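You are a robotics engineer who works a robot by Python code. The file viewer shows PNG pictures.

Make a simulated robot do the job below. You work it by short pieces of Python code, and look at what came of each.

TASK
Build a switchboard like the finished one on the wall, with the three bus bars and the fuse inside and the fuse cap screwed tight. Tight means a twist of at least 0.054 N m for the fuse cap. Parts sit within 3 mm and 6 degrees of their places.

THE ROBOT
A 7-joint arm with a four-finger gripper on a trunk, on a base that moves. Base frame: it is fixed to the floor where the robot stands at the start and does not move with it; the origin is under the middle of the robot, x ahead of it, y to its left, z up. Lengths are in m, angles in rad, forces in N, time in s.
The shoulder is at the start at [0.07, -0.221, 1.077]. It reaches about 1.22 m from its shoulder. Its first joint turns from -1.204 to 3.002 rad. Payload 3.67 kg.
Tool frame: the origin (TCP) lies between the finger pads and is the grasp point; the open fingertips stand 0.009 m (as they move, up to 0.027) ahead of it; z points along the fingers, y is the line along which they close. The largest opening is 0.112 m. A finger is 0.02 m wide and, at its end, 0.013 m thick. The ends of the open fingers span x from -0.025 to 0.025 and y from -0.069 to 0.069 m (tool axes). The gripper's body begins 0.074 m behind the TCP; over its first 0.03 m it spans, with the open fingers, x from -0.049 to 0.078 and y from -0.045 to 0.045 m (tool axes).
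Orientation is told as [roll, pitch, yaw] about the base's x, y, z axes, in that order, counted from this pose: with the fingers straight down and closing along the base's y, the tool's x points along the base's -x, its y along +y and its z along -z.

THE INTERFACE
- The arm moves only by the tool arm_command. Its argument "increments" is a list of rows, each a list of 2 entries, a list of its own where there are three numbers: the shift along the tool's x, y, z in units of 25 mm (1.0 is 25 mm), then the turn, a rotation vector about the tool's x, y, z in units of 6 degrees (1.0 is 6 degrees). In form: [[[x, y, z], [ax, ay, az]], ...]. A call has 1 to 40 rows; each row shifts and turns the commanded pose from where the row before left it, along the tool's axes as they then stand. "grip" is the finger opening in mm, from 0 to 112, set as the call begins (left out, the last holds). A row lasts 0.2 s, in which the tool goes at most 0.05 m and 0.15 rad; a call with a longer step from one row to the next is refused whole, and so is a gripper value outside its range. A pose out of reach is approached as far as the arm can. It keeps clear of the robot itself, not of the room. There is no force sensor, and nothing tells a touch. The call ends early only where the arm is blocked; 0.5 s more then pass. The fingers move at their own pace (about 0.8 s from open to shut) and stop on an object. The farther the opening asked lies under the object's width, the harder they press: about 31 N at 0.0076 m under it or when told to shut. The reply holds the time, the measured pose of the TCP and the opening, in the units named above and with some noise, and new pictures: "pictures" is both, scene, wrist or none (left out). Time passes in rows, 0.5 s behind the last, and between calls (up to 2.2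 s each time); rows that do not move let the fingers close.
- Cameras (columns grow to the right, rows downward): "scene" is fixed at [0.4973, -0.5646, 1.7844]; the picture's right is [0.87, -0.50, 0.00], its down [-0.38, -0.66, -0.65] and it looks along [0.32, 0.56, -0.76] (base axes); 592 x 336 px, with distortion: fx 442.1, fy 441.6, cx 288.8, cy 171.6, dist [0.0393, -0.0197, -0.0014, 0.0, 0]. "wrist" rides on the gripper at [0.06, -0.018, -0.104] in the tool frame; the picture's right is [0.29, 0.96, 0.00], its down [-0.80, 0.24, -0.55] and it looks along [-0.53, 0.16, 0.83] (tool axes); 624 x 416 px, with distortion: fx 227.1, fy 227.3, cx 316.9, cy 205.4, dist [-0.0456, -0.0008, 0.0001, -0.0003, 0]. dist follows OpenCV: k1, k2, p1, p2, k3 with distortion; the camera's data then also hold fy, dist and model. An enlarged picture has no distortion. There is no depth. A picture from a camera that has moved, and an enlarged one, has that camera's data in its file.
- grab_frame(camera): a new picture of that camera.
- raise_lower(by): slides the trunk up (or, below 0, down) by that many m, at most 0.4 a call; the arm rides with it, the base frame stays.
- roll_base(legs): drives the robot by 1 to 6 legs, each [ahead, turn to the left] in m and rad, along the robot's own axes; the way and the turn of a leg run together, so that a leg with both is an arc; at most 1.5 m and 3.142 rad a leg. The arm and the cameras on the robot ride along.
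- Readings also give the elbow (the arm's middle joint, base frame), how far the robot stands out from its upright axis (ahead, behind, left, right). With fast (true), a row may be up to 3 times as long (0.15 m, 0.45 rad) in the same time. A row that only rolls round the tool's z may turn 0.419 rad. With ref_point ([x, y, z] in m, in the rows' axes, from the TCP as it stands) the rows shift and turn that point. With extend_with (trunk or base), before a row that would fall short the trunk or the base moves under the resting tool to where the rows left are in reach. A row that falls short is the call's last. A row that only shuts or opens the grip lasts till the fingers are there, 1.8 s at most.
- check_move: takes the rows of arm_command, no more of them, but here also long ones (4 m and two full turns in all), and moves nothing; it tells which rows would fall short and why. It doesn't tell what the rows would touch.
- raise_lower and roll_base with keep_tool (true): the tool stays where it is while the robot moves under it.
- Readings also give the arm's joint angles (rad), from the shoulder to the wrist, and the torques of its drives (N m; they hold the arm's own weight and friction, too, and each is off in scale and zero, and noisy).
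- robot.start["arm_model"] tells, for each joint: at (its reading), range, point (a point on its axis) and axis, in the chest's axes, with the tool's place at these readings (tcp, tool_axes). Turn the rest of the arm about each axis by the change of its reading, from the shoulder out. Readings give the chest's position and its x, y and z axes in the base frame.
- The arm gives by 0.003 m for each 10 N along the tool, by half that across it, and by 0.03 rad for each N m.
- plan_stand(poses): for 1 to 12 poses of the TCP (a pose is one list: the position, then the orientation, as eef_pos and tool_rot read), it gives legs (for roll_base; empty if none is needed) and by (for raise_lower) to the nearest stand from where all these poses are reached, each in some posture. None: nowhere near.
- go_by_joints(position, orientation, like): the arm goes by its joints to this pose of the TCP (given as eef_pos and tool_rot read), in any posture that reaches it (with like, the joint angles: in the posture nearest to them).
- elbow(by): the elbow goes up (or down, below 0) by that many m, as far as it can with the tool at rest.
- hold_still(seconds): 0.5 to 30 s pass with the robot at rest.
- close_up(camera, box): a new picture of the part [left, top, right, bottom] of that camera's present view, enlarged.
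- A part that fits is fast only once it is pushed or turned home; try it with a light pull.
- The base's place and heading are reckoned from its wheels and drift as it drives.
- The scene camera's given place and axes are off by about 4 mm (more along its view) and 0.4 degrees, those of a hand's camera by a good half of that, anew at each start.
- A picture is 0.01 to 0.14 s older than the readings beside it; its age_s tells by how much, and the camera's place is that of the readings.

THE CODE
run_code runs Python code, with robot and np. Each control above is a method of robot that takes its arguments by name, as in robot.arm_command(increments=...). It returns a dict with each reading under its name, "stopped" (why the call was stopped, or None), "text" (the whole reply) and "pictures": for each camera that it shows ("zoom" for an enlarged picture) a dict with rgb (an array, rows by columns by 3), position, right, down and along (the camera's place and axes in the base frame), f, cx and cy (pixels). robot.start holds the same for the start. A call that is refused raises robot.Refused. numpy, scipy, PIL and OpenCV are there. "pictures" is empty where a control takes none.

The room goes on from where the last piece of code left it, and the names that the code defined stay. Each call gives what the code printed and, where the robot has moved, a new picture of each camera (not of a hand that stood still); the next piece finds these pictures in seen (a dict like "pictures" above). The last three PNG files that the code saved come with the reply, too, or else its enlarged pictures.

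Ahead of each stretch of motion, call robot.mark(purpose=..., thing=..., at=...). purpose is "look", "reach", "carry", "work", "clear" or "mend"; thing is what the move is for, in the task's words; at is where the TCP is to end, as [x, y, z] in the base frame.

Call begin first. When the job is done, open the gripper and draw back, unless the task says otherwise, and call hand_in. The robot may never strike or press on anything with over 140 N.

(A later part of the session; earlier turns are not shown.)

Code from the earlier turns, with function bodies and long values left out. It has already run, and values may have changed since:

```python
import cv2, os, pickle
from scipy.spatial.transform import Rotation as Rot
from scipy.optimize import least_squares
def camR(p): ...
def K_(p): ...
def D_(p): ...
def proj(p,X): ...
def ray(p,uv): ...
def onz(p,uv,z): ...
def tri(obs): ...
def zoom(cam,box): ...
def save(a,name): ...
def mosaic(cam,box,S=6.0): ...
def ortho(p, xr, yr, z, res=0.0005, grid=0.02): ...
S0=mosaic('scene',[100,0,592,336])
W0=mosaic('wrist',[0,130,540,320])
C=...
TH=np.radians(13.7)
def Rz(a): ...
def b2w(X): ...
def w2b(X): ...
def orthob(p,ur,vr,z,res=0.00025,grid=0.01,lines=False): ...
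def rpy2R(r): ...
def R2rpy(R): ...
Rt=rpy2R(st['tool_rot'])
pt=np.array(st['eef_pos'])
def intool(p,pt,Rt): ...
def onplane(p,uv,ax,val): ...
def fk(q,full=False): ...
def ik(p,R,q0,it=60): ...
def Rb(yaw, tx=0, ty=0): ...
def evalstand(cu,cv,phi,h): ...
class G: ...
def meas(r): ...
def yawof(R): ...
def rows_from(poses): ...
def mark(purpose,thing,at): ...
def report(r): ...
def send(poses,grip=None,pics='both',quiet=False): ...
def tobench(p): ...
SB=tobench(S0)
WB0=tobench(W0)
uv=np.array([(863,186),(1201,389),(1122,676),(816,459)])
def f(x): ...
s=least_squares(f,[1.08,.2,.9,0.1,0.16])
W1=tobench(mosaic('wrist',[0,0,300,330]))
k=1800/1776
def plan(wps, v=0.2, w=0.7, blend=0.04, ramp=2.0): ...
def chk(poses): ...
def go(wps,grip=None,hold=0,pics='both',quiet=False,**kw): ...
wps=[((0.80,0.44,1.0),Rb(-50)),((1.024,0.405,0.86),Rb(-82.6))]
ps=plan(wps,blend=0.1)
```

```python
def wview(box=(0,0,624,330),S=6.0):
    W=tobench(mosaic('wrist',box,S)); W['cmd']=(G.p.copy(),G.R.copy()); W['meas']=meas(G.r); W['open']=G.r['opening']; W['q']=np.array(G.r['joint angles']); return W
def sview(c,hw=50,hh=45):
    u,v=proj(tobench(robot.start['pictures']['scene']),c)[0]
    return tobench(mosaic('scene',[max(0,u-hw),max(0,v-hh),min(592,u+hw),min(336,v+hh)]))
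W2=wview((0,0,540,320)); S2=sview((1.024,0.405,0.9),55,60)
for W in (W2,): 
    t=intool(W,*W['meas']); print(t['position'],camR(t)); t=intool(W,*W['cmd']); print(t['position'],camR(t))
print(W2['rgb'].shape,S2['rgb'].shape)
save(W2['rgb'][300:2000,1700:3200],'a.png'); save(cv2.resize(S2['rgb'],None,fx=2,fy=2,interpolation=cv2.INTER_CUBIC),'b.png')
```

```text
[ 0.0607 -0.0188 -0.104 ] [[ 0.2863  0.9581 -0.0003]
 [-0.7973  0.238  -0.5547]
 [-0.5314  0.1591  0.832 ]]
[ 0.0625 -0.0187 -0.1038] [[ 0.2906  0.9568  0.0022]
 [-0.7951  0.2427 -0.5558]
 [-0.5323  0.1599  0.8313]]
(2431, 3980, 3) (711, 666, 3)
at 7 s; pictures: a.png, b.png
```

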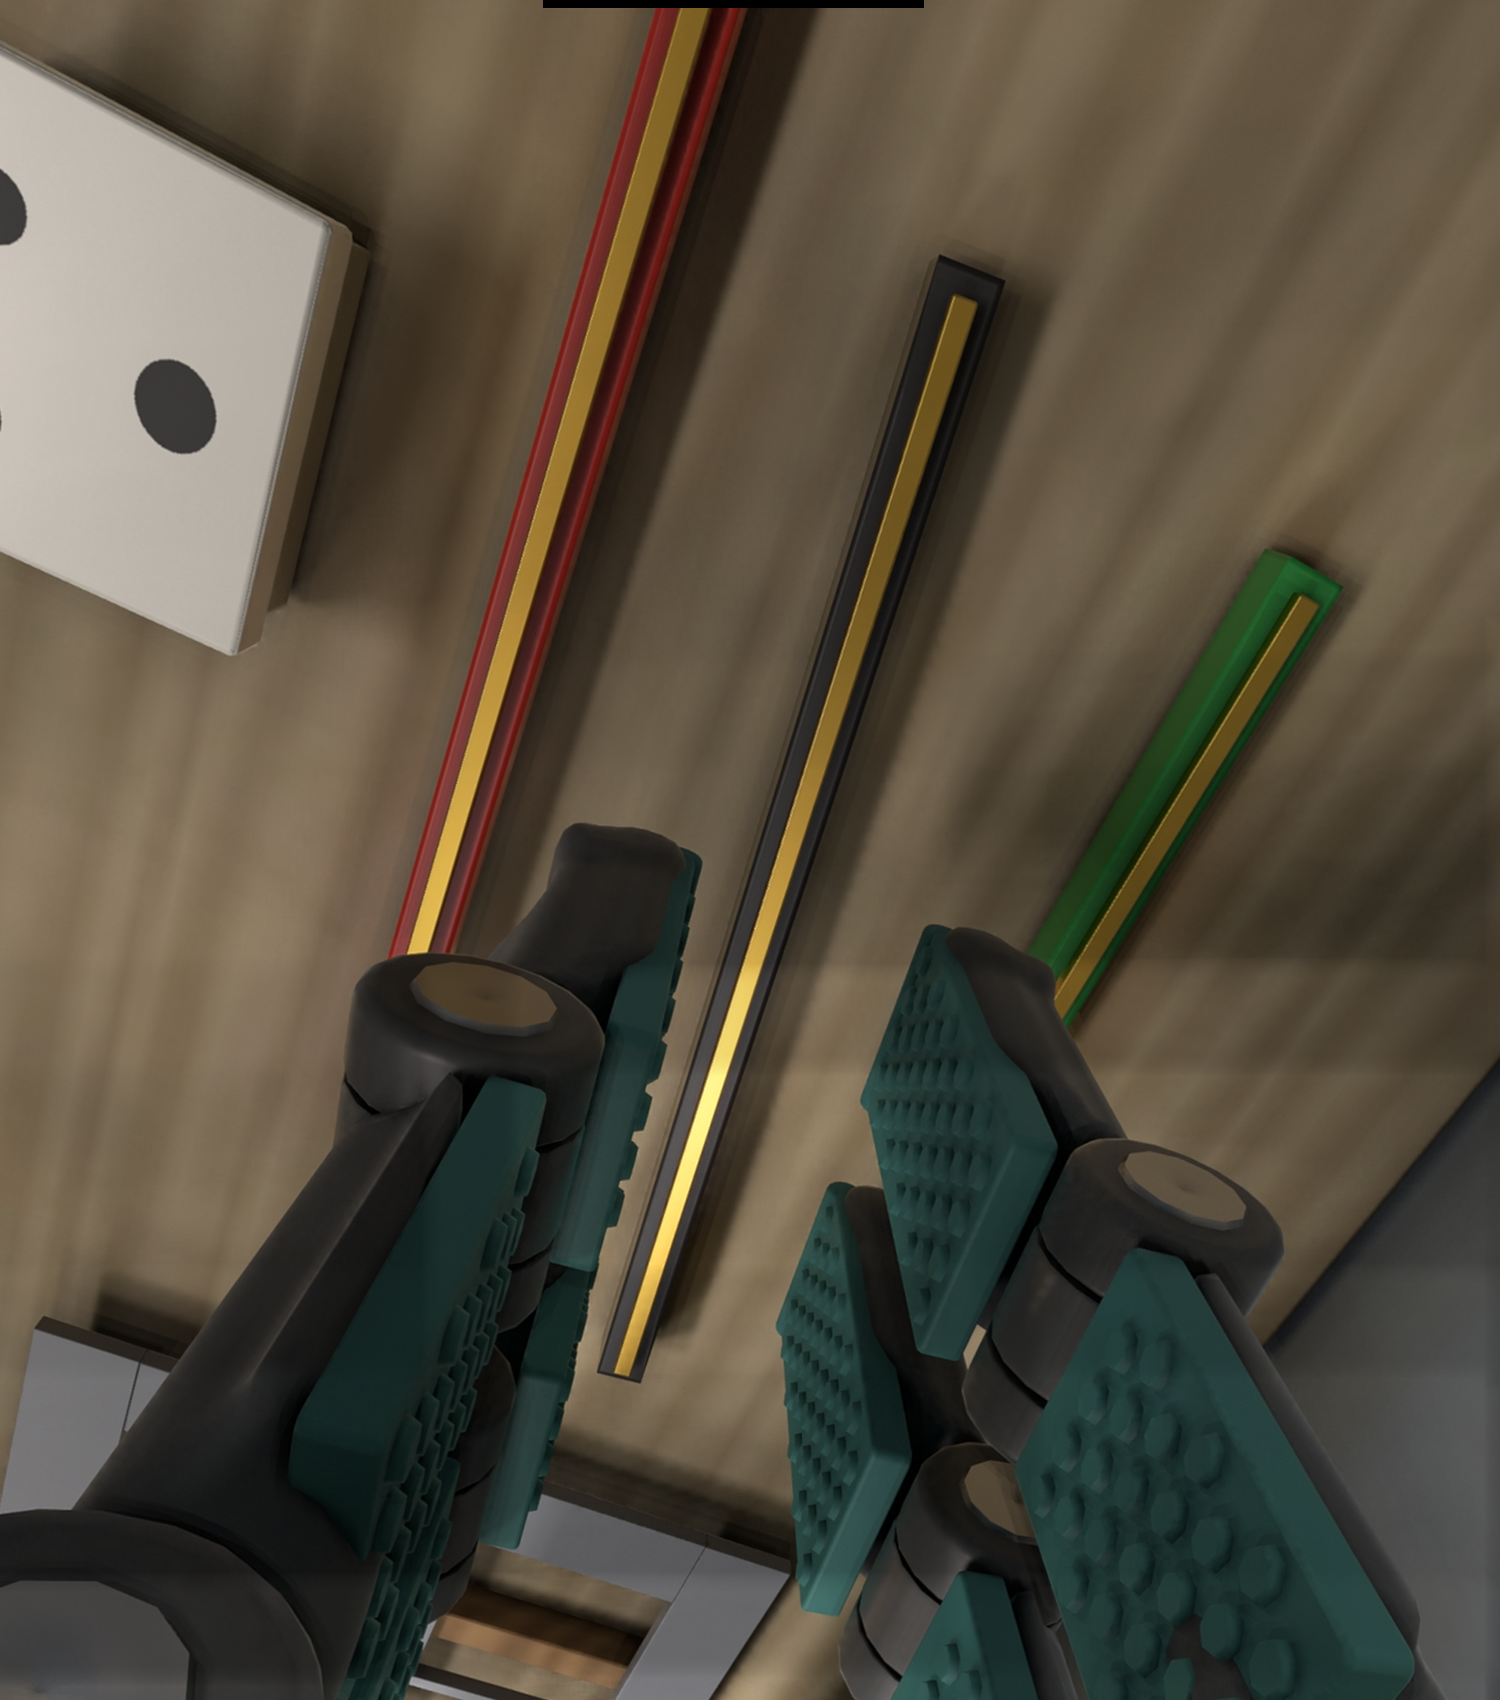

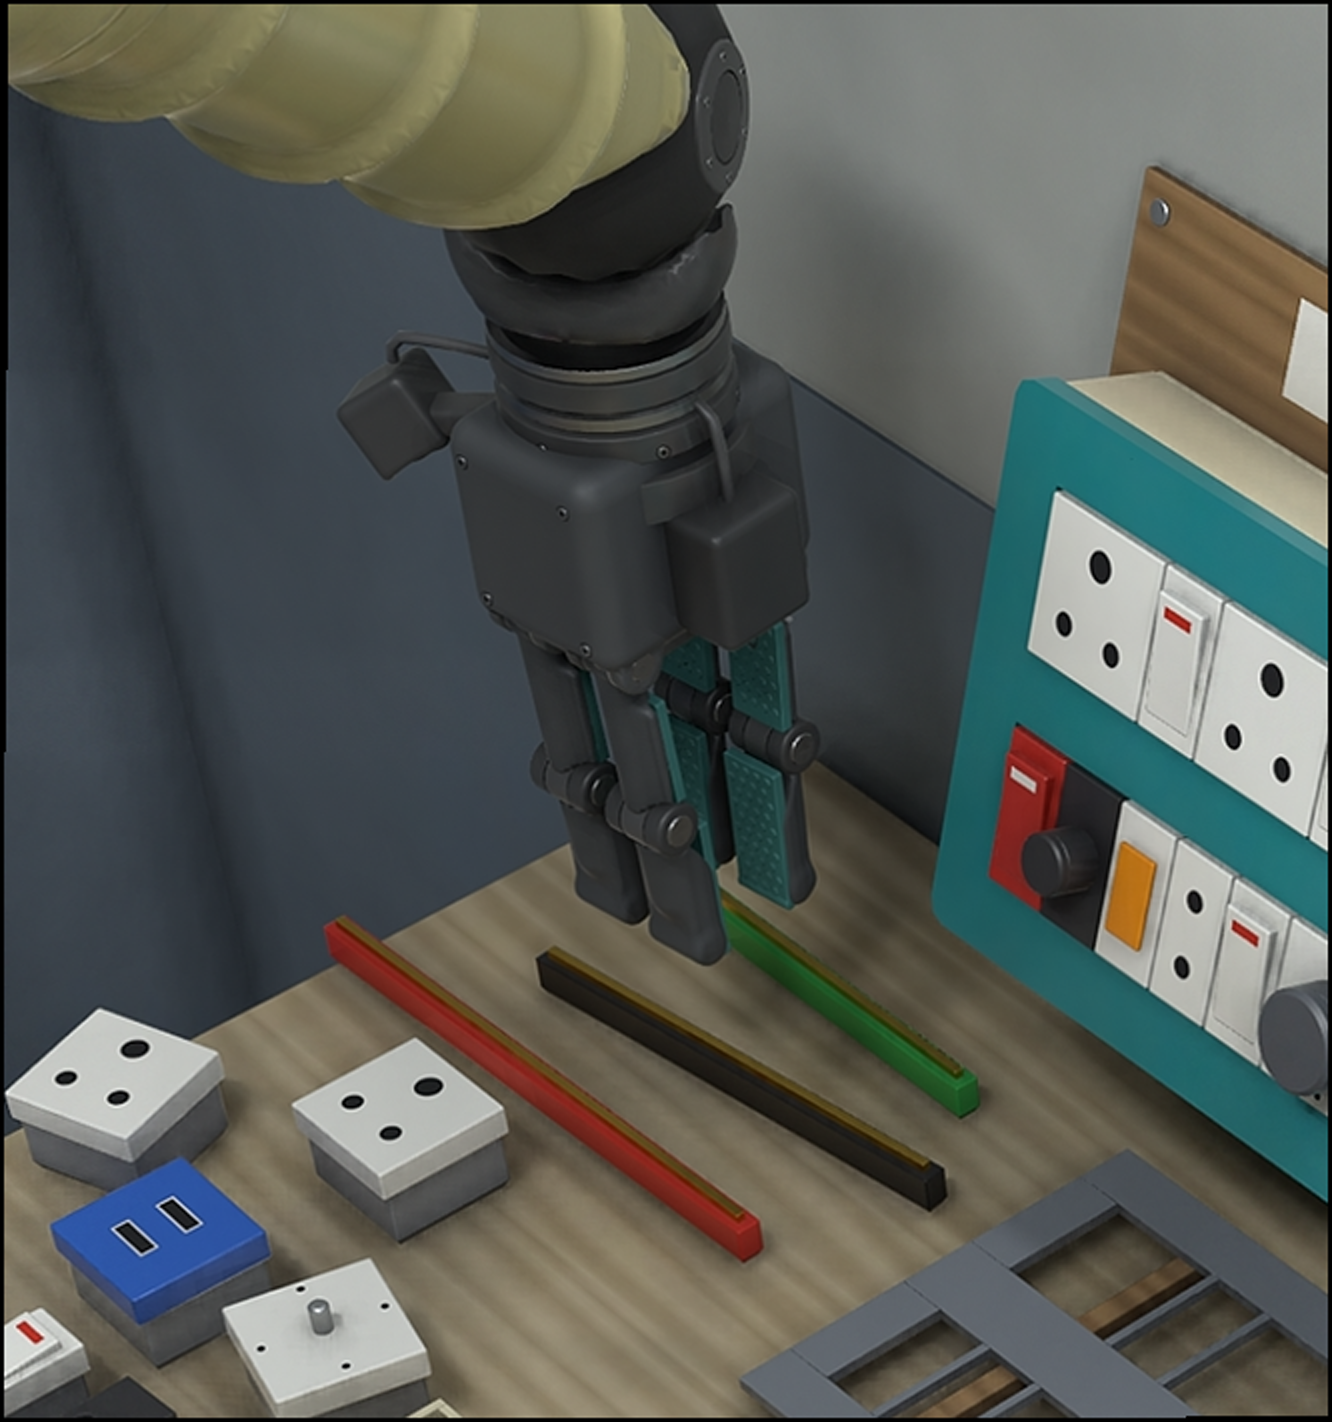

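```python
from scipy.ndimage import map_coordinates, gaussian_filter1d
def pin(V,X):
    c=(np.atleast_2d(X)-V['position'])@camR(V).T
    return np.stack([V['f']*c[:,0]/c[:,2]+V['cx'],V['f']*c[:,1]/c[:,2]+V['cy']],1),c[:,2]
def rect(cx,cy,hx,hy,z,trim=0.0008):
    t=trim
    return [[(cx-hx,cy-hy+t,z),(cx-hx,cy+hy-t,z)],[(cx+hx,cy-hy+t,z),(cx+hx,cy+hy-t,z)],[(cx-hx+t,cy-hy,z),(cx+hx-t,cy-hy,z)],[(cx-hx+t,cy+hy,z),(cx+hx-t,cy+hy,z)]]
def circ(cx,cy,r,z,n=16,a0=0,a1=360):
    a=np.radians(np.linspace(a0,a1,n+1)); r=r/np.cos((a[1]-a[0])/2)**(2/3); P=np.c_[cx+r*np.cos(a),cy+r*np.sin(a),np.full(n+1,z)]
    return [[P[i],P[i+1]] for i in range(n)]
def poseM(x):
    x=np.r_[x,np.zeros(6-len(x))]  # u v z yaw rx ry
    return x[:3],Rz(x[3])@Rot.from_rotvec([x[4],x[5],0]).as_matrix()
def place(segs,x):
    p,R=poseM(x); return np.array(segs,float)@R.T+p
def samp(V,pts):
    im=V['rgb']; sh=pts.shape[:-1]
    m=pts.reshape(-1,2).astype(np.float32); n=len(m); pad=(-n)%1000; m=np.r_[m,np.zeros((pad,2),np.float32)].reshape(-1,1000,2)
    x0,y0=np.floor(np.clip(pts.reshape(-1,2).min(0)-3,0,[im.shape[1]-2,im.shape[0]-2])).astype(int); x1,y1=np.ceil(np.clip(pts.reshape(-1,2).max(0)+3,[x0+2,y0+2],[im.shape[1],im.shape[0]])).astype(int)
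    o=cv2.remap(im[y0:y1,x0:x1].astype(np.float32),m[...,0]-x0,m[...,1]-y0,cv2.INTER_LINEAR)
    return o.reshape(-1,3)[:n].reshape(*sh,3)
def find_edges(V,segs,search,step=0.002,thr=2.0,vis=None):
    # search in m; returns seg index, t, pixel, normal
    I=[];T=[]
    for i,s in enumerate(segs):
        n=max(1,int(np.linalg.norm(s[1]-s[0])/step)); I+=[i]*n; T+=list((np.arange(n)+.5)/n)
    I=np.array(I);T=np.array(T); X=segs[I,0]*(1-T[:,None])+segs[I,1]*T[:,None]
    uv,d=pin(V,X); uv2,_=pin(V,X+1e-3*(segs[I,1]-segs[I,0])); tg=uv2-uv; tg/=np.linalg.norm(tg,axis=1,keepdims=True)+1e-12; nr=np.c_[-tg[:,1],tg[:,0]]
    H,Wd=V['rgb'].shape[:2]; ok=(d>0.02)&(uv[:,0]>10)&(uv[:,0]<Wd-10)&(uv[:,1]>10)&(uv[:,1]<H-10)
    if V.get('mask') is not None:
        ii=np.clip(uv.astype(int),0,[Wd-1,H-1]); ok&=V['mask'][ii[:,1],ii[:,0]]==0
    if vis is not None: ok&=vis(X,V)
    I,T,uv,tg,nr,d=I[ok],T[ok],uv[ok],tg[ok],nr[ok],d[ok]
    if len(I)==0: return I,T,uv,nr
    sp=np.maximum(search*V['f']/d,1.6); M=int(np.ceil(sp.max()))+4; s=np.arange(-M,M+.01,0.5); a=np.array([-3,-1.5,0,1.5,3])
    pr=samp(V,uv[:,None,None]+s[None,:,None,None]*nr[:,None,None]+a[None,None,:,None]*tg[:,None,None]).mean(2)
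    blk=(pr.max(2)<1).any(1)
    g=np.linalg.norm(gaussian_filter1d(pr,1.6,axis=1,order=1),axis=2)*2
    pk=np.zeros_like(g,bool); pk[:,1:-1]=(g[:,1:-1]>=g[:,:-2])&(g[:,1:-1]>g[:,2:])
    sc=np.where(pk&(np.abs(s)[None]<=sp[:,None]),g*np.exp(-0.5*(s[None]/sp[:,None]*1.2)**2),0); k=sc.argmax(1); j=np.arange(len(k)); ok=(sc[j,k]>thr)&~blk; k=np.clip(k,1,len(s)-2)
    den=g[j,k-1]-2*g[j,k]+g[j,k+1]; off=s[k]+0.5*np.where(np.abs(den)>1e-9,0.5*(g[j,k-1]-g[j,k+1])/np.where(np.abs(den)>1e-9,den,1),0)
    return I[ok],T[ok],(uv+off[:,None]*nr)[ok],nr[ok]
def eres(V,segs,E):
    I,T,uv,nr=E
    if len(I)==0: return np.zeros(0)
    X=segs[I,0]*(1-T[:,None])+segs[I,1]*T[:,None]; return ((pin(V,X)[0]-uv)*nr).sum(1)
def fit(fn,x0,sig,searches=(0.003,0.0015,0.0007,0.0004),step=0.002,thr=2.0,vis=None,verbose=True,xp=None):
    # fn(x) -> list of (view,segs); sig: prior widths (0 = fixed)
    x0=np.array(x0,float); sig=np.array(sig,float); fr=sig>0; x=x0.copy(); xp=x0 if xp is None else np.array(xp,float)
    for se in searches:
        Es=[find_edges(V,s,se,step,thr,vis) for V,s in fn(x)]
        sc=max(0.7,se*2500)
        def res(y):
            xx=x.copy(); xx[fr]=x[fr]+y*sig[fr]; r=np.concatenate([eres(V,s,E) for (V,s),E in zip(fn(xx),Es)])
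            r=np.sign(r)*sc*np.sqrt(np.log1p((r/sc)**2)); return np.r_[r/2.0,(xx-xp)[fr]/sig[fr]]
        o=least_squares(res,np.zeros(fr.sum()),max_nfev=25,diff_step=None); x[fr]+=o.x*sig[fr]
    rs=[eres(V,s,E) for (V,s),E in zip(fn(x),Es)]
    if verbose: print('  n',[len(r) for r in rs],'med px',[round(float(np.median(np.abs(r))),2) if len(r) else None for r in rs])
    fit.Es=Es; fit.rs=rs; return x
def overlay(V,segs,name=None,pad=60,maxw=1300,col=(255,0,255),pts=None,around=None):
    segs=np.array(segs); uv,d=pin(V,segs.reshape(-1,3)); H,Wd=V['rgb'].shape[:2]
    ua=uv if around is None else pin(V,np.array(around).reshape(-1,3))[0]
    x0,y0=np.clip(ua.min(0)-pad,0,[Wd-10,H-10]).astype(int); x1,y1=np.clip(ua.max(0)+pad,[x0+10,y0+10],[Wd,H]).astype(int)
    k=min(maxw/(x1-x0),maxw/(y1-y0),4); im=cv2.resize(V['rgb'][y0:y1,x0:x1],None,fx=k,fy=k,interpolation=cv2.INTER_CUBIC if k>1 else cv2.INTER_AREA)
    u=((uv-[x0,y0]+.5)*k-.5).reshape(-1,2,2)
    for (a,b),dd in zip(u,d.reshape(-1,2)):
        if dd.min()>0.02 and np.abs([a,b]).max()<1e5: cv2.line(im,tuple((a*16).astype(int).tolist()),tuple((b*16).astype(int).tolist()),col,1,cv2.LINE_AA,4)
    if name: save(im,name)
    return im
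def side(ims,name):
    h=max(i.shape[0] for i in ims); save(np.hstack([np.pad(i,((0,h-i.shape[0]),(0,6),(0,0))) for i in ims]),name)
def movecam(V,dp,dr):
    # error given in the camera's own axes
    q=dict(V); C=camR(V); q['position']=V['position']+C.T@dp; C2=(C.T@Rot.from_rotvec(dr).as_matrix()).T
    q['right'],q['down'],q['along']=C2; return q
def moveworld(V,dp,dr,c=np.array([0.8,0.2,0.8])):
    q=dict(V); R=Rot.from_rotvec(dr).as_matrix(); q['position']=R@(V['position']-c)+c+dp
    for k in('right','down','along'): q[k]=R@V[k]
    return q
BOX=rect(0,0,.075,.120,0)+rect(0,0,.072,.117,0)
TOPROW=[2,1,2,1,2,1]; BOTROW=[1,1,1,1,1,2,2]
def slots(pitch=0.0225,ru=0.03325):
    o=[]
    for row,u in((TOPROW,ru),(BOTROW,-ru)):
        a=4.5*pitch
        for n in row: o.append((u,a-n*pitch/2,n)); a-=n*pitch
    return o
def GRIDm(hu=.02065,rib=.0026,ru=.03325,pitch=.0225,ou=.0715,ov=.1165):
    s=rect(0,0,ou,ov,0)
    for u,v,n in slots(pitch,ru): s+=rect(u,v,hu,(n*pitch-rib)/2,0)
    return s
GRID=GRIDm()
xb=fit(lambda x:[(SB,place(BOX,x))],[.7845,.1942,.803,-0.002],[.005,.005,.005,.02],searches=(.001,.0007)); print(xb)
xg=fit(lambda x:[(SB,place(GRID,x))],[1.016,.1813,.7685,0.002],[.005,.005,.005,.02],searches=(.001,.0007)); print(xg)
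side([overlay(W2,np.r_[place(BOX,xb)],maxw=900),overlay(W2,place(GRID,xg),maxw=900)],'a.png')
side([overlay(W1,np.r_[place(BOX,xb),place(GRID,xg)],maxw=900),overlay(WB0,np.r_[place(BOX,xb),place(GRID,xg)],maxw=900)],'b.png')
```

```text
Traceback (most recent call last):
  File "code18", line 94, in <module>
    xb=fit(lambda x:[(SB,place(BOX,x))],[.7845,.1942,.803,-0.002],[.005,.005,.005,.02],searches=(.001,.0007)); print(xb)
  File "code18", line 52, in fit
    Es=[find_edges(V,s,se,step,thr,vis) for V,s in fn(x)]
        ~~~~~~~~~~^^^^^^^^^^^^^^^^^^^^^
  File "code18", line 37, in find_edges
    pr=samp(V,uv[:,None,None]+s[None,:,None,None]*nr[:,None,None]+a[None,None,:,None]*tg[:,None,None]).mean(2)
       ~~~~^^^^^^^^^^^^^^^^^^^^^^^^^^^^^^^^^^^^^^^^^^^^^^^^^^^^^^^^^^^^^^^^^^^^^^^^^^^^^^^^^^^^^^^^^^^
  File "code18", line 21, in samp
    o=cv2.remap(im[y0:y1,x0:x1].astype(np.float32),m[...,0]-x0,m[...,1]-y0,cv2.INTER_LINEAR)
cv2.error: OpenCV(4.12.0) /io/opencv/modules/imgproc/src/imgwarp.cpp:1821: error: (-215:Assertion failed) ((map1.type() == CV_32FC2 || map1.type() == CV_16SC2) && map2.empty()) || (map1.type() == CV_32FC1 && map2.type() == CV_32FC1) in function 'remap'
at 7 s; pictures: none, as the robot has not moved
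```

```python
def samp(V,pts):
    im=V['rgb']; sh=pts.shape[:-1]; m=pts.reshape(-1,2); n=len(m)
    x0,y0=np.floor(np.clip(m.min(0)-3,0,[im.shape[1]-2,im.shape[0]-2])).astype(int); x1,y1=np.ceil(np.clip(m.max(0)+3,[x0+2,y0+2],[im.shape[1],im.shape[0]])).astype(int)
    m=np.r_[m-[x0,y0],np.zeros(((-n)%1000,2))].astype(np.float32).reshape(-1,1000,2)
    o=cv2.remap(im[y0:y1,x0:x1].astype(np.float32),m,None,cv2.INTER_LINEAR)
    return o.reshape(-1,3)[:n].reshape(*sh,3)
xb=fit(lambda x:[(SB,place(BOX,x))],[.7845,.1942,.803,-0.002],[.005,.005,.005,.02],searches=(.001,.0007)); print(xb)
xg=fit(lambda x:[(SB,place(GRID,x))],[1.016,.1813,.7685,0.002],[.005,.005,.005,.02],searches=(.001,.0007)); print(xg)
side([overlay(W2,np.r_[place(BOX,xb)],maxw=900),overlay(W2,place(GRID,xg),maxw=900)],'a.png')
side([overlay(W1,np.r_[place(BOX,xb),place(GRID,xg)],maxw=900),overlay(WB0,np.r_[place(BOX,xb),place(GRID,xg)],maxw=900)],'b.png')
```

```text
n [760] med px [0.25]
[ 0.7846  0.1946  0.8029 -0.0024]
  n [1208] med px [0.22]
[1.0143 0.1794 0.7708 0.0015]
at 7 s; pictures: a.png, b.png
```

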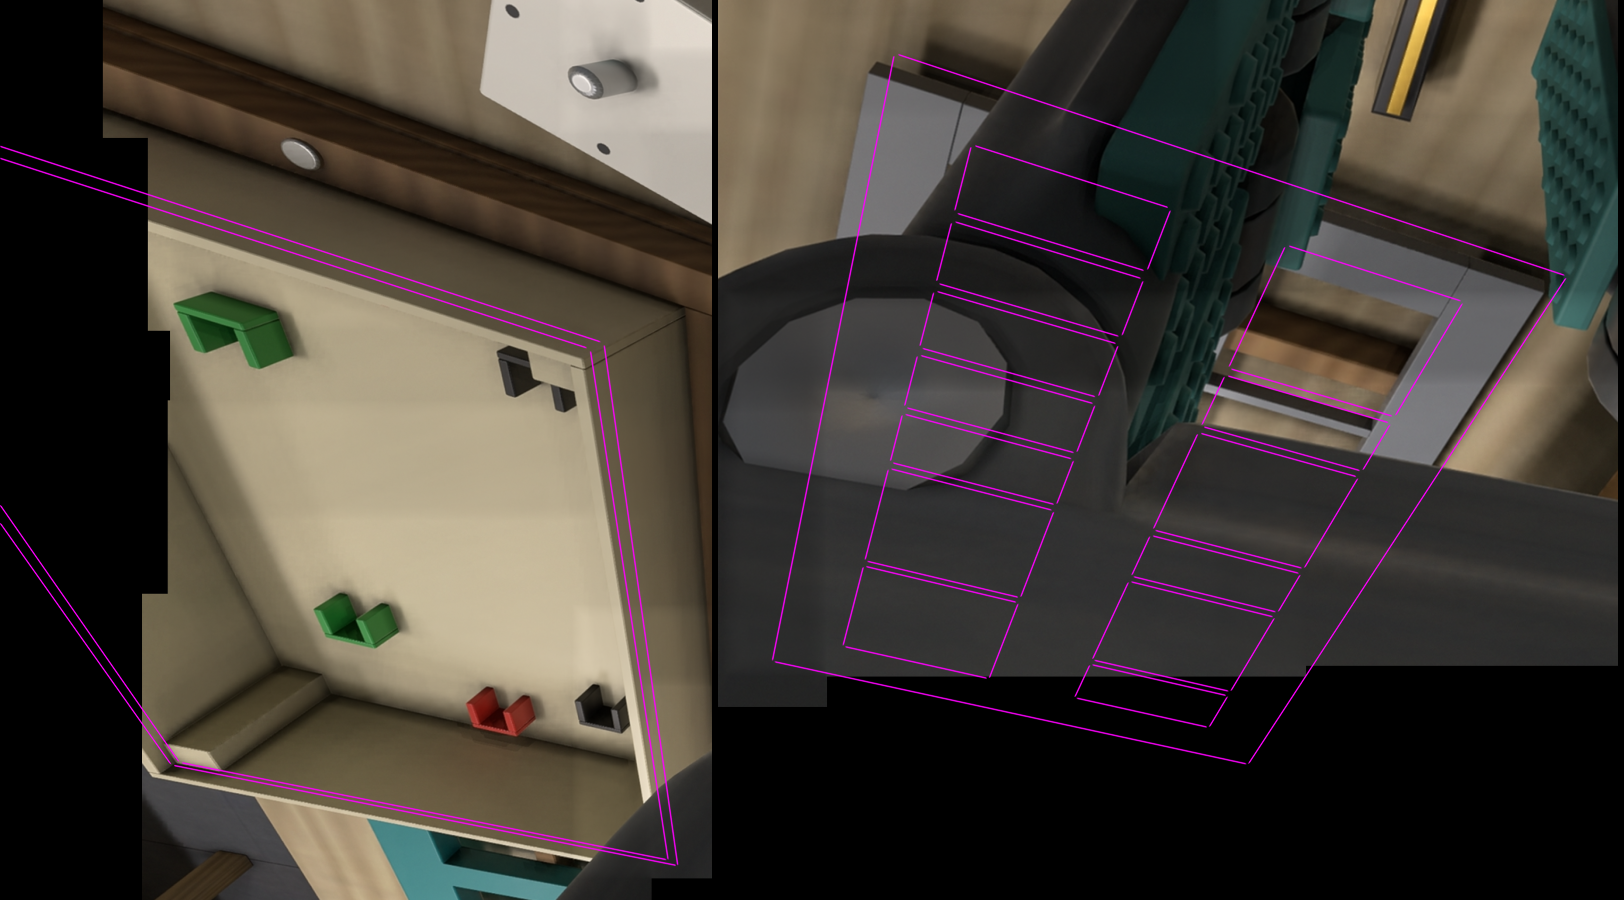

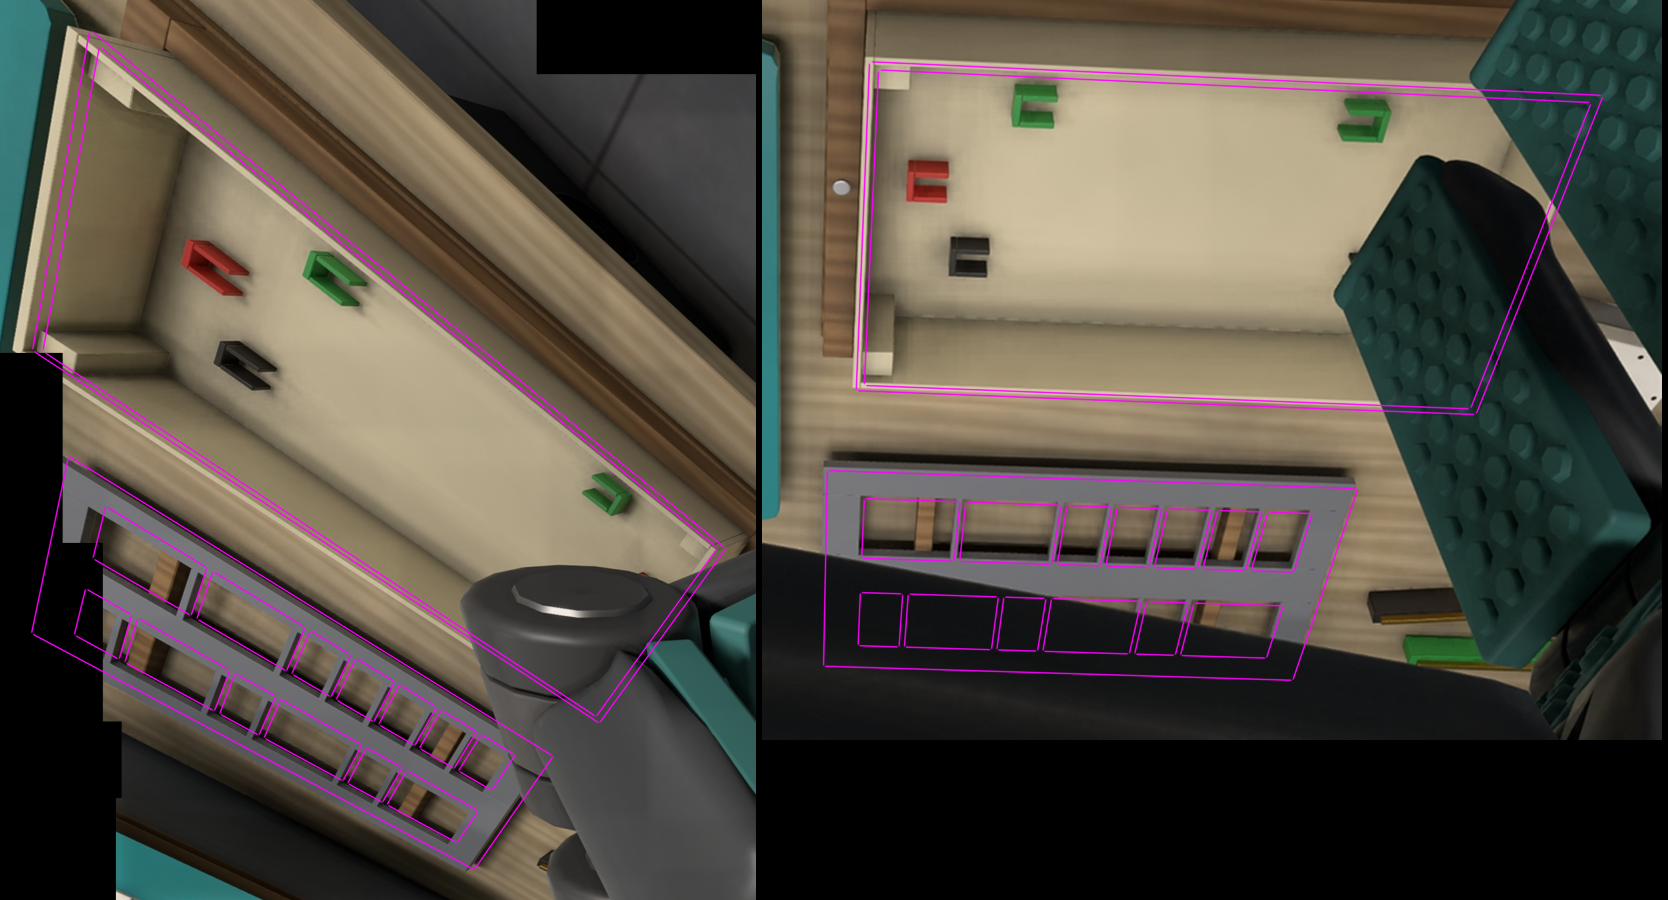

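```python
# given mount, averaged
Ts=[intool(WB0,w2b(pt),Rz(-TH)@Rt),intool(W1,*W1['tool']),intool(W2,*W2['meas'])]
CMR=Rot.from_matrix([camR(t) for t in Ts]).mean().as_matrix(); CMP=np.array([0.0603,-0.0183,-0.1039]); print(CMR,np.mean([t['position'] for t in Ts],0))
def toolcam(V,dp=np.zeros(3),dr=np.zeros(3)):
    q=dict(V); q['position']=CMP+dp; q['right'],q['down'],q['along']=(Rot.from_rotvec(dr).as_matrix()@CMR.T).T; return q
o0=np.array([1100,100]); o2=np.array([1700,300])
F0=[((1770,290),25,1,0),((1660,460),5,1,0),((2095,610),25,1,1),((1920,808),5,1,1),((1615,540),-5,1,0),((1525,675),-25,1,0),((1835,900),-5,1,1),((1700,1040),-25,1,1),((495,155),5,-1,0),((150,105),25,-1,1),((487,255),-5,-1,0),((480,435),-25,-1,0)]
F2=[((935,925),25,1,0),((862,1103),5,1,0),((1055,1150),25,1,1),((918,1355),5,1,1),((835,1183),-5,1,0),((777,1325),-25,1,0),((908,1452),-5,1,1),((803,1610),-25,1,1),((700,855),25,-1,0),((597,1268),5,-1,1),((519,1548),-25,-1,1)]
def f(x):
    dp=x[:3];dr=x[3:6];t0,t2,L,s,wd=x[6:11]; r=[]
    for V,F,o,op,tip in((W0,F0,o0,.1118,t0),(W2,F2,o2,.0222,t2)):
        c=toolcam(V,dp,dr)
        for uv,xx,sy,b in F:
            xc=np.sign(xx)*0.015; xe=xc+np.sign(xx/1000-xc)*wd/2
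            r+=list((pin(c,[xe,sy*(op/2+s),tip-b*L])[0][0]-uv-o)/4)
    c=toolcam(W2,dp,dr)
    for uv,sy in(((487,993),-1),((1186,1189),1)): r+=list((pin(c,[x[11],sy*x[12],x[13]])[0][0]-uv-o2)/1.5)
    return np.r_[r,dp/.0025,dr/.004,(t0-.009)/.0005,(wd-.02)/.0003]
s=least_squares(f,[0,0,0,0,0,0,.009,.026,.046,.001,.02,.026,.023,-.025],x_scale=.001); print(s.x*1000); print(np.round(s.fun,1))
print(np.sqrt(np.diag(np.linalg.inv(s.jac.T@s.jac)))*1000)
HEp,HEr=s.x[:3].copy(),s.x[3:6].copy()
save(W0['rgb'][700:1300,2900:3500],'a.png')
```

```text
[[ 0.2879  0.9577 -0.0008]
 [-0.7966  0.239  -0.5552]
 [-0.5315  0.1605  0.8317]] [ 0.0608 -0.0185 -0.1038]
[ -0.495   -1.4882  -2.4264 -13.6663  20.4577  -3.2058   9.0971  28.5721  47.6774   2.0502  19.9165  23.9152  26.0037 -18.3138]
[ 0.9 -0.6  2.  -0.4 -2.2 -0.4 -3.6  1.8  1.3 -1.1  2.7 -0.6 -1.9  1.1 -1.4  4.1 -2.  -2.2  1.8  1.2 -1.5 -1.5 -2.4 -1.6  2.   0.   3.6 -0.8 -5.4 -3.7  3.8
 -0.   2.8 -1.   3.8 -0.9 -4.6 -0.3  2.8  1.7 -2.4 -1.5  2.5  2.   1.7  2.5 -0.3  1.1  0.3 -1.2 -0.2 -0.6 -1.  -3.4  5.1 -0.8  0.2 -0.3]
[0.2714 0.3379 0.6709 2.3211 2.5795 1.6724 0.4906 0.5728 0.313  0.1361 0.1535 0.2669 0.1912 0.8109]
at 7 s; pictures: a.png
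```

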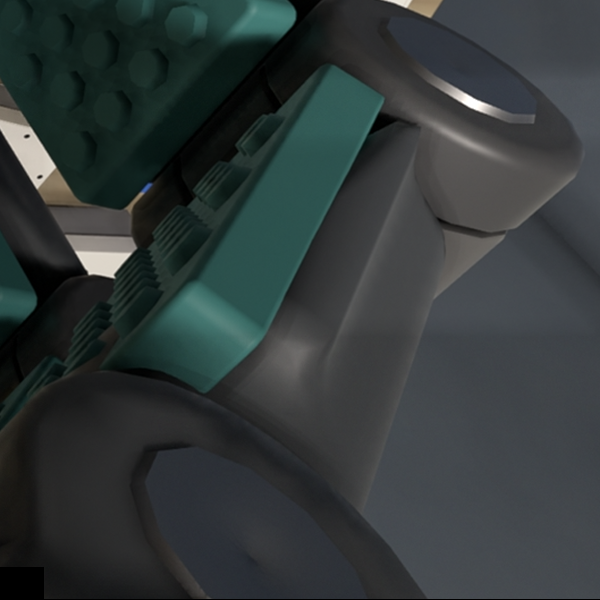

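```python
def f(x):
    dp=x[:3];dr=x[3:6];t0,t2,L,s,wd=x[6:11]; r=[]
    for V,F,o,op,tip,sb in((W0,F0,o0,.1118,t0,x[14]),(W2,F2,o2,.0222,t2,x[15])):
        c=toolcam(V,dp,dr)
        for uv,xx,sy,b in F:
            xc=np.sign(xx)*x[17]; xe=xc+np.sign(xx/1000-xc)*(x[16] if b else wd)/2
            r+=list((pin(c,[xe,sy*(op/2+(sb if b else s)),tip-b*L])[0][0]-uv-o)/4)
    c=toolcam(W2,dp,dr)
    for uv,sy in(((487,993),-1),((1186,1189),1)): r+=list((pin(c,[x[11],sy*x[12],x[13]])[0][0]-uv-o2)/1.5)
    c=toolcam(W0,dp,dr)
    r+=list((pin(c,[x[11],x[12]+.0448,x[13]+t0-t2])[0][0]-[2900+466,700+63])/3)
    r+=list((pin(toolcam(W1,dp,dr),[x[11],-x[12]-.0448,x[13]+t0-t2])[0][0]-np.array([1158,1160])*1800/1776)/2)
    for uv,sy in(((393+1100,857+100),-1),((2900+245,700+552),1)): r+=list((pin(c,[x[18],sy*x[19],x[20]])[0][0]-uv)/2)
    return np.r_[r,dp/.0025,dr/.004,(t0-.009)/.001,(wd-.02)/.001,(x[17]-.015)/.0003]
s=least_squares(f,[0,0,0,0,0,0,.009,.026,.046,.001,.02,.026,.023,-.025,.001,.001,.02,.015,.026,.025,-.07],x_scale=.001); print(s.x*1000); print(np.round(s.fun,1))
print(np.sqrt(np.diag(np.linalg.inv(s.jac.T@s.jac)))*1000)
HEp,HEr=s.x[:3].copy(),s.x[3:6].copy()
```

```text
[ -0.929    0.226    1.5223  -6.3183  10.5721   0.3492   8.7564  27.077   44.4233  -0.2179  19.5779  24.6253  24.6328 -19.4766   1.7594   2.4385  19.1704
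  14.6065  22.3188  29.2468 -74.5808]
[ 0.7 -0.3  1.2  0.5 -2.1 -0.3 -2.9  0.6  0.7 -0.5  1.7  0.4 -1.5 -0.  -0.5  1.9 -0.8 -0.6 -3.8 -0.2 -0.2 -0.5 -0.8 -0.4 -2.  -0.8 -0.3 -0.8 -5.  -2.9  4.7
 -0.3 -0.9 -1.1  0.1 -0.6 -3.9 -0.3  3.9  0.6  2.4  0.4 -1.2  0.4 -1.   0.4  0.3  1.1  3.1 -0.9  0.2  0.8  1.6  0.4  0.  -0.1 -0.   0.1 -0.4  0.1  0.6 -1.6
  2.6  0.1 -0.2 -0.4 -1.3]
[0.3483 0.2377 1.0502 1.5865 2.8958 1.2851 0.9318 0.9708 0.3776 0.2094 0.2489 0.2474 0.1369 1.0235 0.2862 0.1504 0.2215 0.0954 0.3813 0.2387 1.0263]
at 7 s; pictures: none, as the robot has not moved
```

```python
import itertools
def tipz(o): return -0.028+np.sqrt(0.055**2-(o/2-0.0157)**2)
def boxpts(x,y,z): return np.array(list(itertools.product(x,y,z)))
def hand_hulls(o,m=0.0008):
    t=tipz(o); H=[]; a=np.linspace(0,2*np.pi,12,endpoint=False)
    for sy in(1,-1):
        for sx in(1,-1):
            X=(sx*(.005-m),sx*(.025+m))
            H.append(np.r_[boxpts(X,(sy*(o/2-m),sy*(o/2+.0135+m)),(t+m,t-.012)),boxpts(X,(sy*(o/2-m),sy*(o/2+.019)),(t-.045,))])
            kn=np.array([(x,sy*(o/2+.0135)+.0095*np.cos(b),t-.0465+.0095*np.sin(b)) for x in(sx*.003,sx*.027) for b in a])
            pv=np.array([(x,sy*.0292+.011*np.cos(b),-.0746+.0085*np.sin(b)) for x in(sx*.003,sx*.0255) for b in a])
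            H.append(np.r_[kn,pv])
    H.append(boxpts((-.03,.0245),(-.042,.042),(-.074,-.0775)))
    return H
def setmask(V,extra=()):
    c=toolcam(V,HEp,HEr); m=np.zeros(V['rgb'].shape[:2],np.uint8)
    for h in hand_hulls(V['open'])+list(extra):
        uv=pin(c,h)[0]; cv2.fillConvexPoly(m,cv2.convexHull(uv.astype(np.int32)),1)
    # the body, at the foot of the picture
    P=np.array([(-300,416),(20,416),(85,310),(135,278),(245,272),(430,298),(490,318),(540,375),(575,416),(900,416),(900,900),(-300,900)],float)
    n=cv2.undistortPoints(P[1:9].reshape(-1,1,2),K_(robot.start['pictures']['wrist']),D_(robot.start['pictures']['wrist'])).reshape(-1,2)
    n=np.r_[n,[[n[-1,0],3],[n[0,0],3]]]; cv2.fillPoly(m,[(n*V['f']+[V['cx'],V['cy']]).astype(np.int32)],1)
    V['mask']=m; return V
WB0['open']=W1['open']=.1118
for V in(WB0,W1,W2): setmask(V)
def mk(V): 
    im=V['rgb'].copy(); im[V['mask']>0]=im[V['mask']>0]*0.6+np.array([80,0,0]); return cv2.resize(im,None,fx=.3,fy=.3,interpolation=cv2.INTER_AREA)
def he(V,dp,dr):
    # correct a hand view by a mount error given in tool axes
    Rt_=camR(V).T@CMR; q=dict(V); q['position']=V['position']+Rt_@dp
    q['right'],q['down'],q['along']=(Rt_@Rot.from_rotvec(dr).as_matrix()@CMR.T).T; return q
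save(mk(W2),'a.png')
save(W2['rgb'][500:2300,300:1700],'b.png')
```

```text
at 7 s; pictures: a.png, b.png
```

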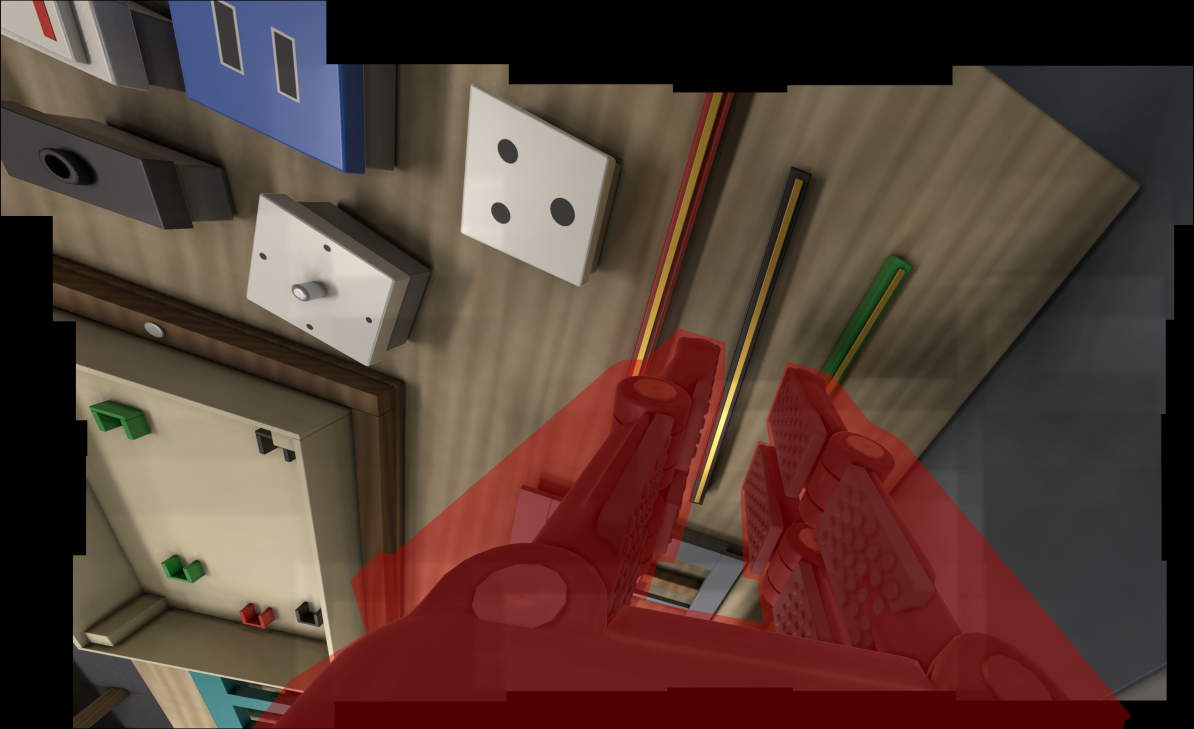

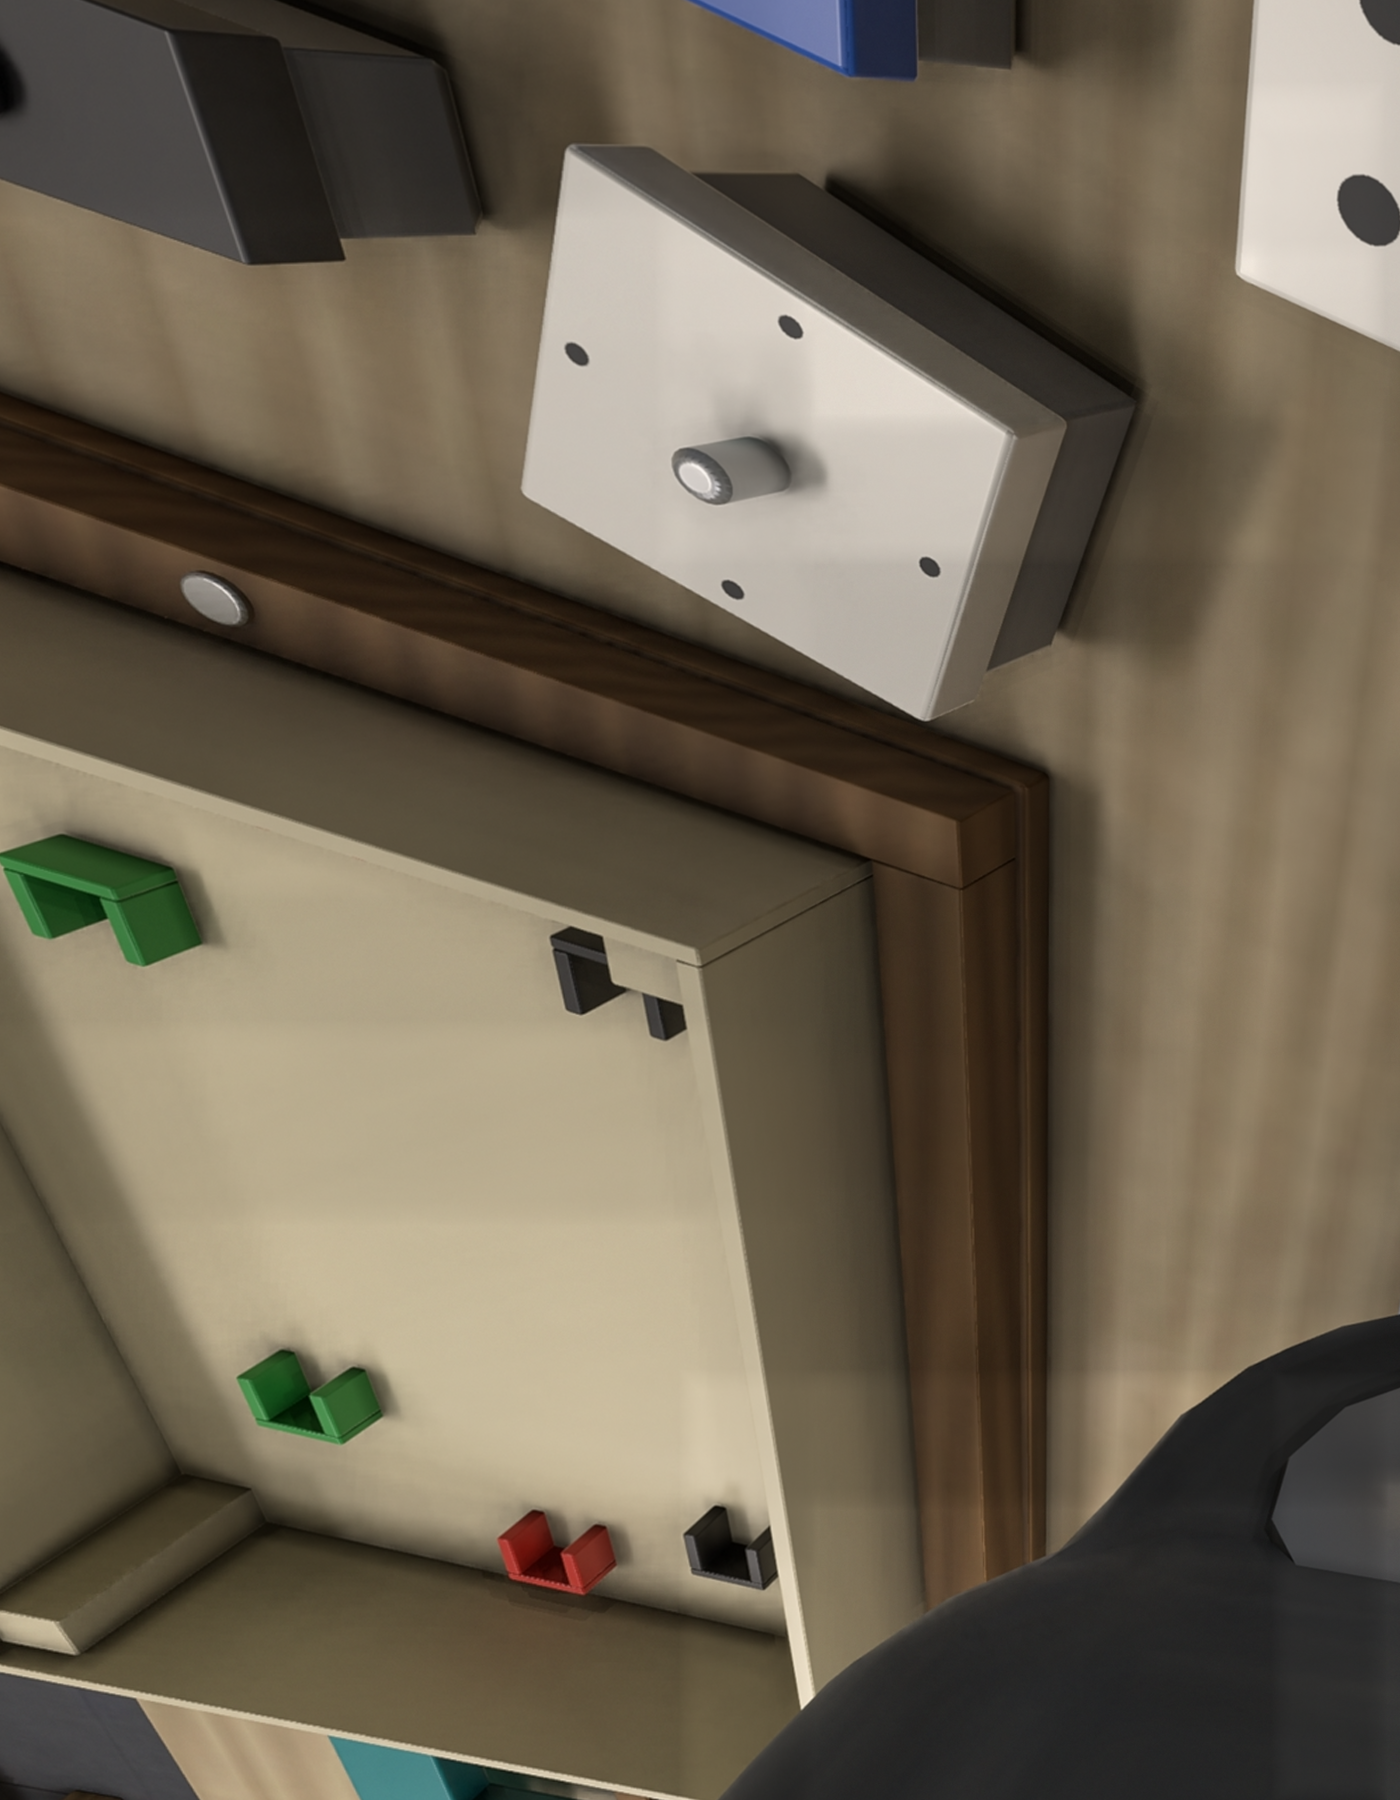

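```python
def hand_hulls(o,m=0.0008):
    t=tipz(o); H=[]; a=np.linspace(0,2*np.pi,12,endpoint=False)
    for sy in(1,-1):
        for sx in(1,-1):
            X=(sx*(.005-m),sx*(.025+m))
            H.append(np.r_[boxpts(X,(sy*(o/2-m),sy*(o/2+.0135+m)),(t+m,t-.012)),boxpts(X,(sy*(o/2-m),sy*(o/2+.017)),(t-.045,))])
            kn=np.array([(x,sy*(o/2+.0135)+.009*np.cos(b),t-.0465+.009*np.sin(b)) for x in(sx*.003,sx*.0265) for b in a])
            pv=np.array([(x,sy*.0292+.008*np.cos(b),-.0746+.008*np.sin(b)) for x in(sx*.003,sx*.0235) for b in a])
            H.append(np.r_[kn,pv])
    return H
for V in(WB0,W1,W2): setmask(V)
def so(px,py): return pin(SB,[0.98-py*.00025,0.55-px*.00025,0.7865])[0][0]
k=1800/1776; o3=np.array([300,500])
VS={'S':SB,'0':WB0,'1':W1,'2':W2}
PT=[]
def addp(**o): PT.append({a.strip('_'):np.array(b,float) for a,b in o.items()})
def bc(su,sv): return pin(SB,place([[(su*.075,sv*.12,0)]],xb)[0])[0][0]
def gc(su,sv): return pin(SB,place([[(su*.0715,sv*.1165,0)]],xg)[0])[0][0]
addp(S=bc(-1,-1),_0=o0+(1060,439),_1=np.array((189,93))*k); addp(S=bc(1,-1),_0=o0+(1049,766),_1=np.array((84,708))*k)
addp(S=bc(-1,1),_1=np.array((1412,1083))*k); addp(S=bc(1,1),_2=o3+(697,948))
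addp(S=gc(-1,-1),_0=o0+(1019,843)); addp(S=gc(-1,1),_0=o0+(1544,858),_2=o2+(36,1329)); addp(S=gc(1,1),_1=np.array((941,1690))*k,_2=o2+(790,1574))
for a,b in(((674,542),(576,353)),((621,453),(790,326)),((710,401),(929,566)),((762,490),(732,589)),((469,222),(1368,210))): addp(S=so(*a),_2=o3+b)
addp(S=so(431,143),_2=o2+(175,406))
for n in('t1','t3','t4','t5','t6','t7'): addp(S=C[n][0],_0=o0+C[n][1])
def cams(x):
    s=moveworld(SB,x[0:3],x[3:6],SB['position'])
    w0=moveworld(he(WB0,x[6:9],x[9:12]),np.r_[x[12:14],0],np.r_[0,0,x[14]],np.array([.1,0,0]))
    o={'S':s,'0':w0,'1':he(W1,x[6:9],x[9:12]),'2':he(W2,x[6:9],x[9:12])}
    for i,n in enumerate('012'): o[n]=movecam(o[n],x[15+6*i:18+6*i],x[18+6*i:21+6*i])
    return o
sg=np.r_[[.006]*3,[.007]*3,[.0006,.0005,.0015],[.003,.004,.002],.004,.004,.008,([.0004]*3+[.001]*3)*3]; xp=np.zeros(33); xp[6:9]=HEp; xp[9:12]=HEr*0.5
def f(x):
    c=cams(x); r=[]
    X=[tri([(c[a],b) for a,b in p.items()])[0] for p in PT]; f.X=np.array(X)
    for p,Xi in zip(PT,X):
        for a,b in p.items(): r+=list((pin(c[a],Xi)[0][0]-b)/1.5)
    z=f.X[:,2]
    for g in([0,1,2,3],[4,5,6],[7,8,9,10,11,12],[13,14,15,16,17,18]): r+=list((z[g]-z[g].mean())/.0003)
    return np.r_[r,(x-xp)/sg]
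s=least_squares(f,xp,x_scale=sg); print(np.round(s.x*1000,1)); print(np.round(s.fun,1)); f(s.x); print(f.X); xc=s.x.copy(); Xpts=f.X.copy()
```

```text
[ 6.   2.9 -2.2  1.2  5.6 -1.3 -0.6  0.1  1.4 -3.1  2.3  2.5  3.4 -0.8  0.5 -0.   0.2 -0.2 -0.7  0.2  0.1 -0.1 -0.1  0.   0.1 -0.7  0.8  0.  -0.2  0.1  0.4
  0.1 -0.5]
[ 0.1  0.2  0.4 -0.5 -1.4  0.2  0.  -0.4 -0.4  0.   1.3 -0.4  0.1  0.   0.2 -0.2  0.1  0.1 -0.1 -0.  -0.   0.4  0.1  0.3  0.2  0.8  0.4  1.  -0.4 -0.8 -0.3
  0.2 -1.1 -0.1  0.9 -0.8 -0.   0.1  0.4  0.3  0.1  0.1 -0.1 -0.1 -0.   0.1  0.3  0.2  0.   0.1  0.1  0.1 -0.1  0.1  0.4  0.4  0.1  0.1 -0.3 -0.5  0.1 -0.1
 -0.1 -0.3  0.   0.1 -0.1 -0.1 -0.1  0.9  0.3  0.9 -0.   0.1 -0.1  0.1  0.2 -0.3 -0.3 -0.6  0.  -0.1 -0.2 -0.2  0.7 -0.2  0.8 -1.3 -0.2 -0.   0.2 -0.1  0.2
 -0.1 -0.1  0.4 -0.3 -0.8  0.9 -1.2  0.7 -1.4  1.8  1.   0.5 -0.4  0.2  0.8 -0.2  0.6 -0.3 -0.1  0.  -0.8  1.2  0.9 -0.2  0.1 -0.   0.4 -0.5 -0.7  0.2  0.1
 -0.1 -0.3  0.   0.1 -0.7  0.8  0.  -0.5  0.2  0.4  0.1 -0.5]
[[ 0.7087  0.074   0.8052]
 [ 0.8579  0.0735  0.8049]
 [ 0.7098  0.313   0.8052]
 [ 0.8587  0.3121  0.8046]
 [ 0.9404  0.0615  0.7722]
 [ 0.9402  0.2927  0.7723]
 [ 1.082   0.2928  0.7723]
 [ 0.8429  0.3779  0.7894]
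 [ 0.8649  0.3908  0.7894]
 [ 0.8778  0.3687  0.7894]
 [ 0.8557  0.3559  0.7894]
 [ 0.9221  0.4281  0.7895]
 [ 0.9419  0.4375  0.7893]
 [ 0.748   0.0216  0.7763]
 [ 0.9494  0.0204  0.7769]
 [ 0.9505 -0.0249  0.7762]
 [ 0.7472 -0.0438  0.7768]
 [ 0.7469 -0.0896  0.7762]
 [ 0.948  -0.0451  0.7771]]
at 7 s; pictures: none, as the robot has not moved
```

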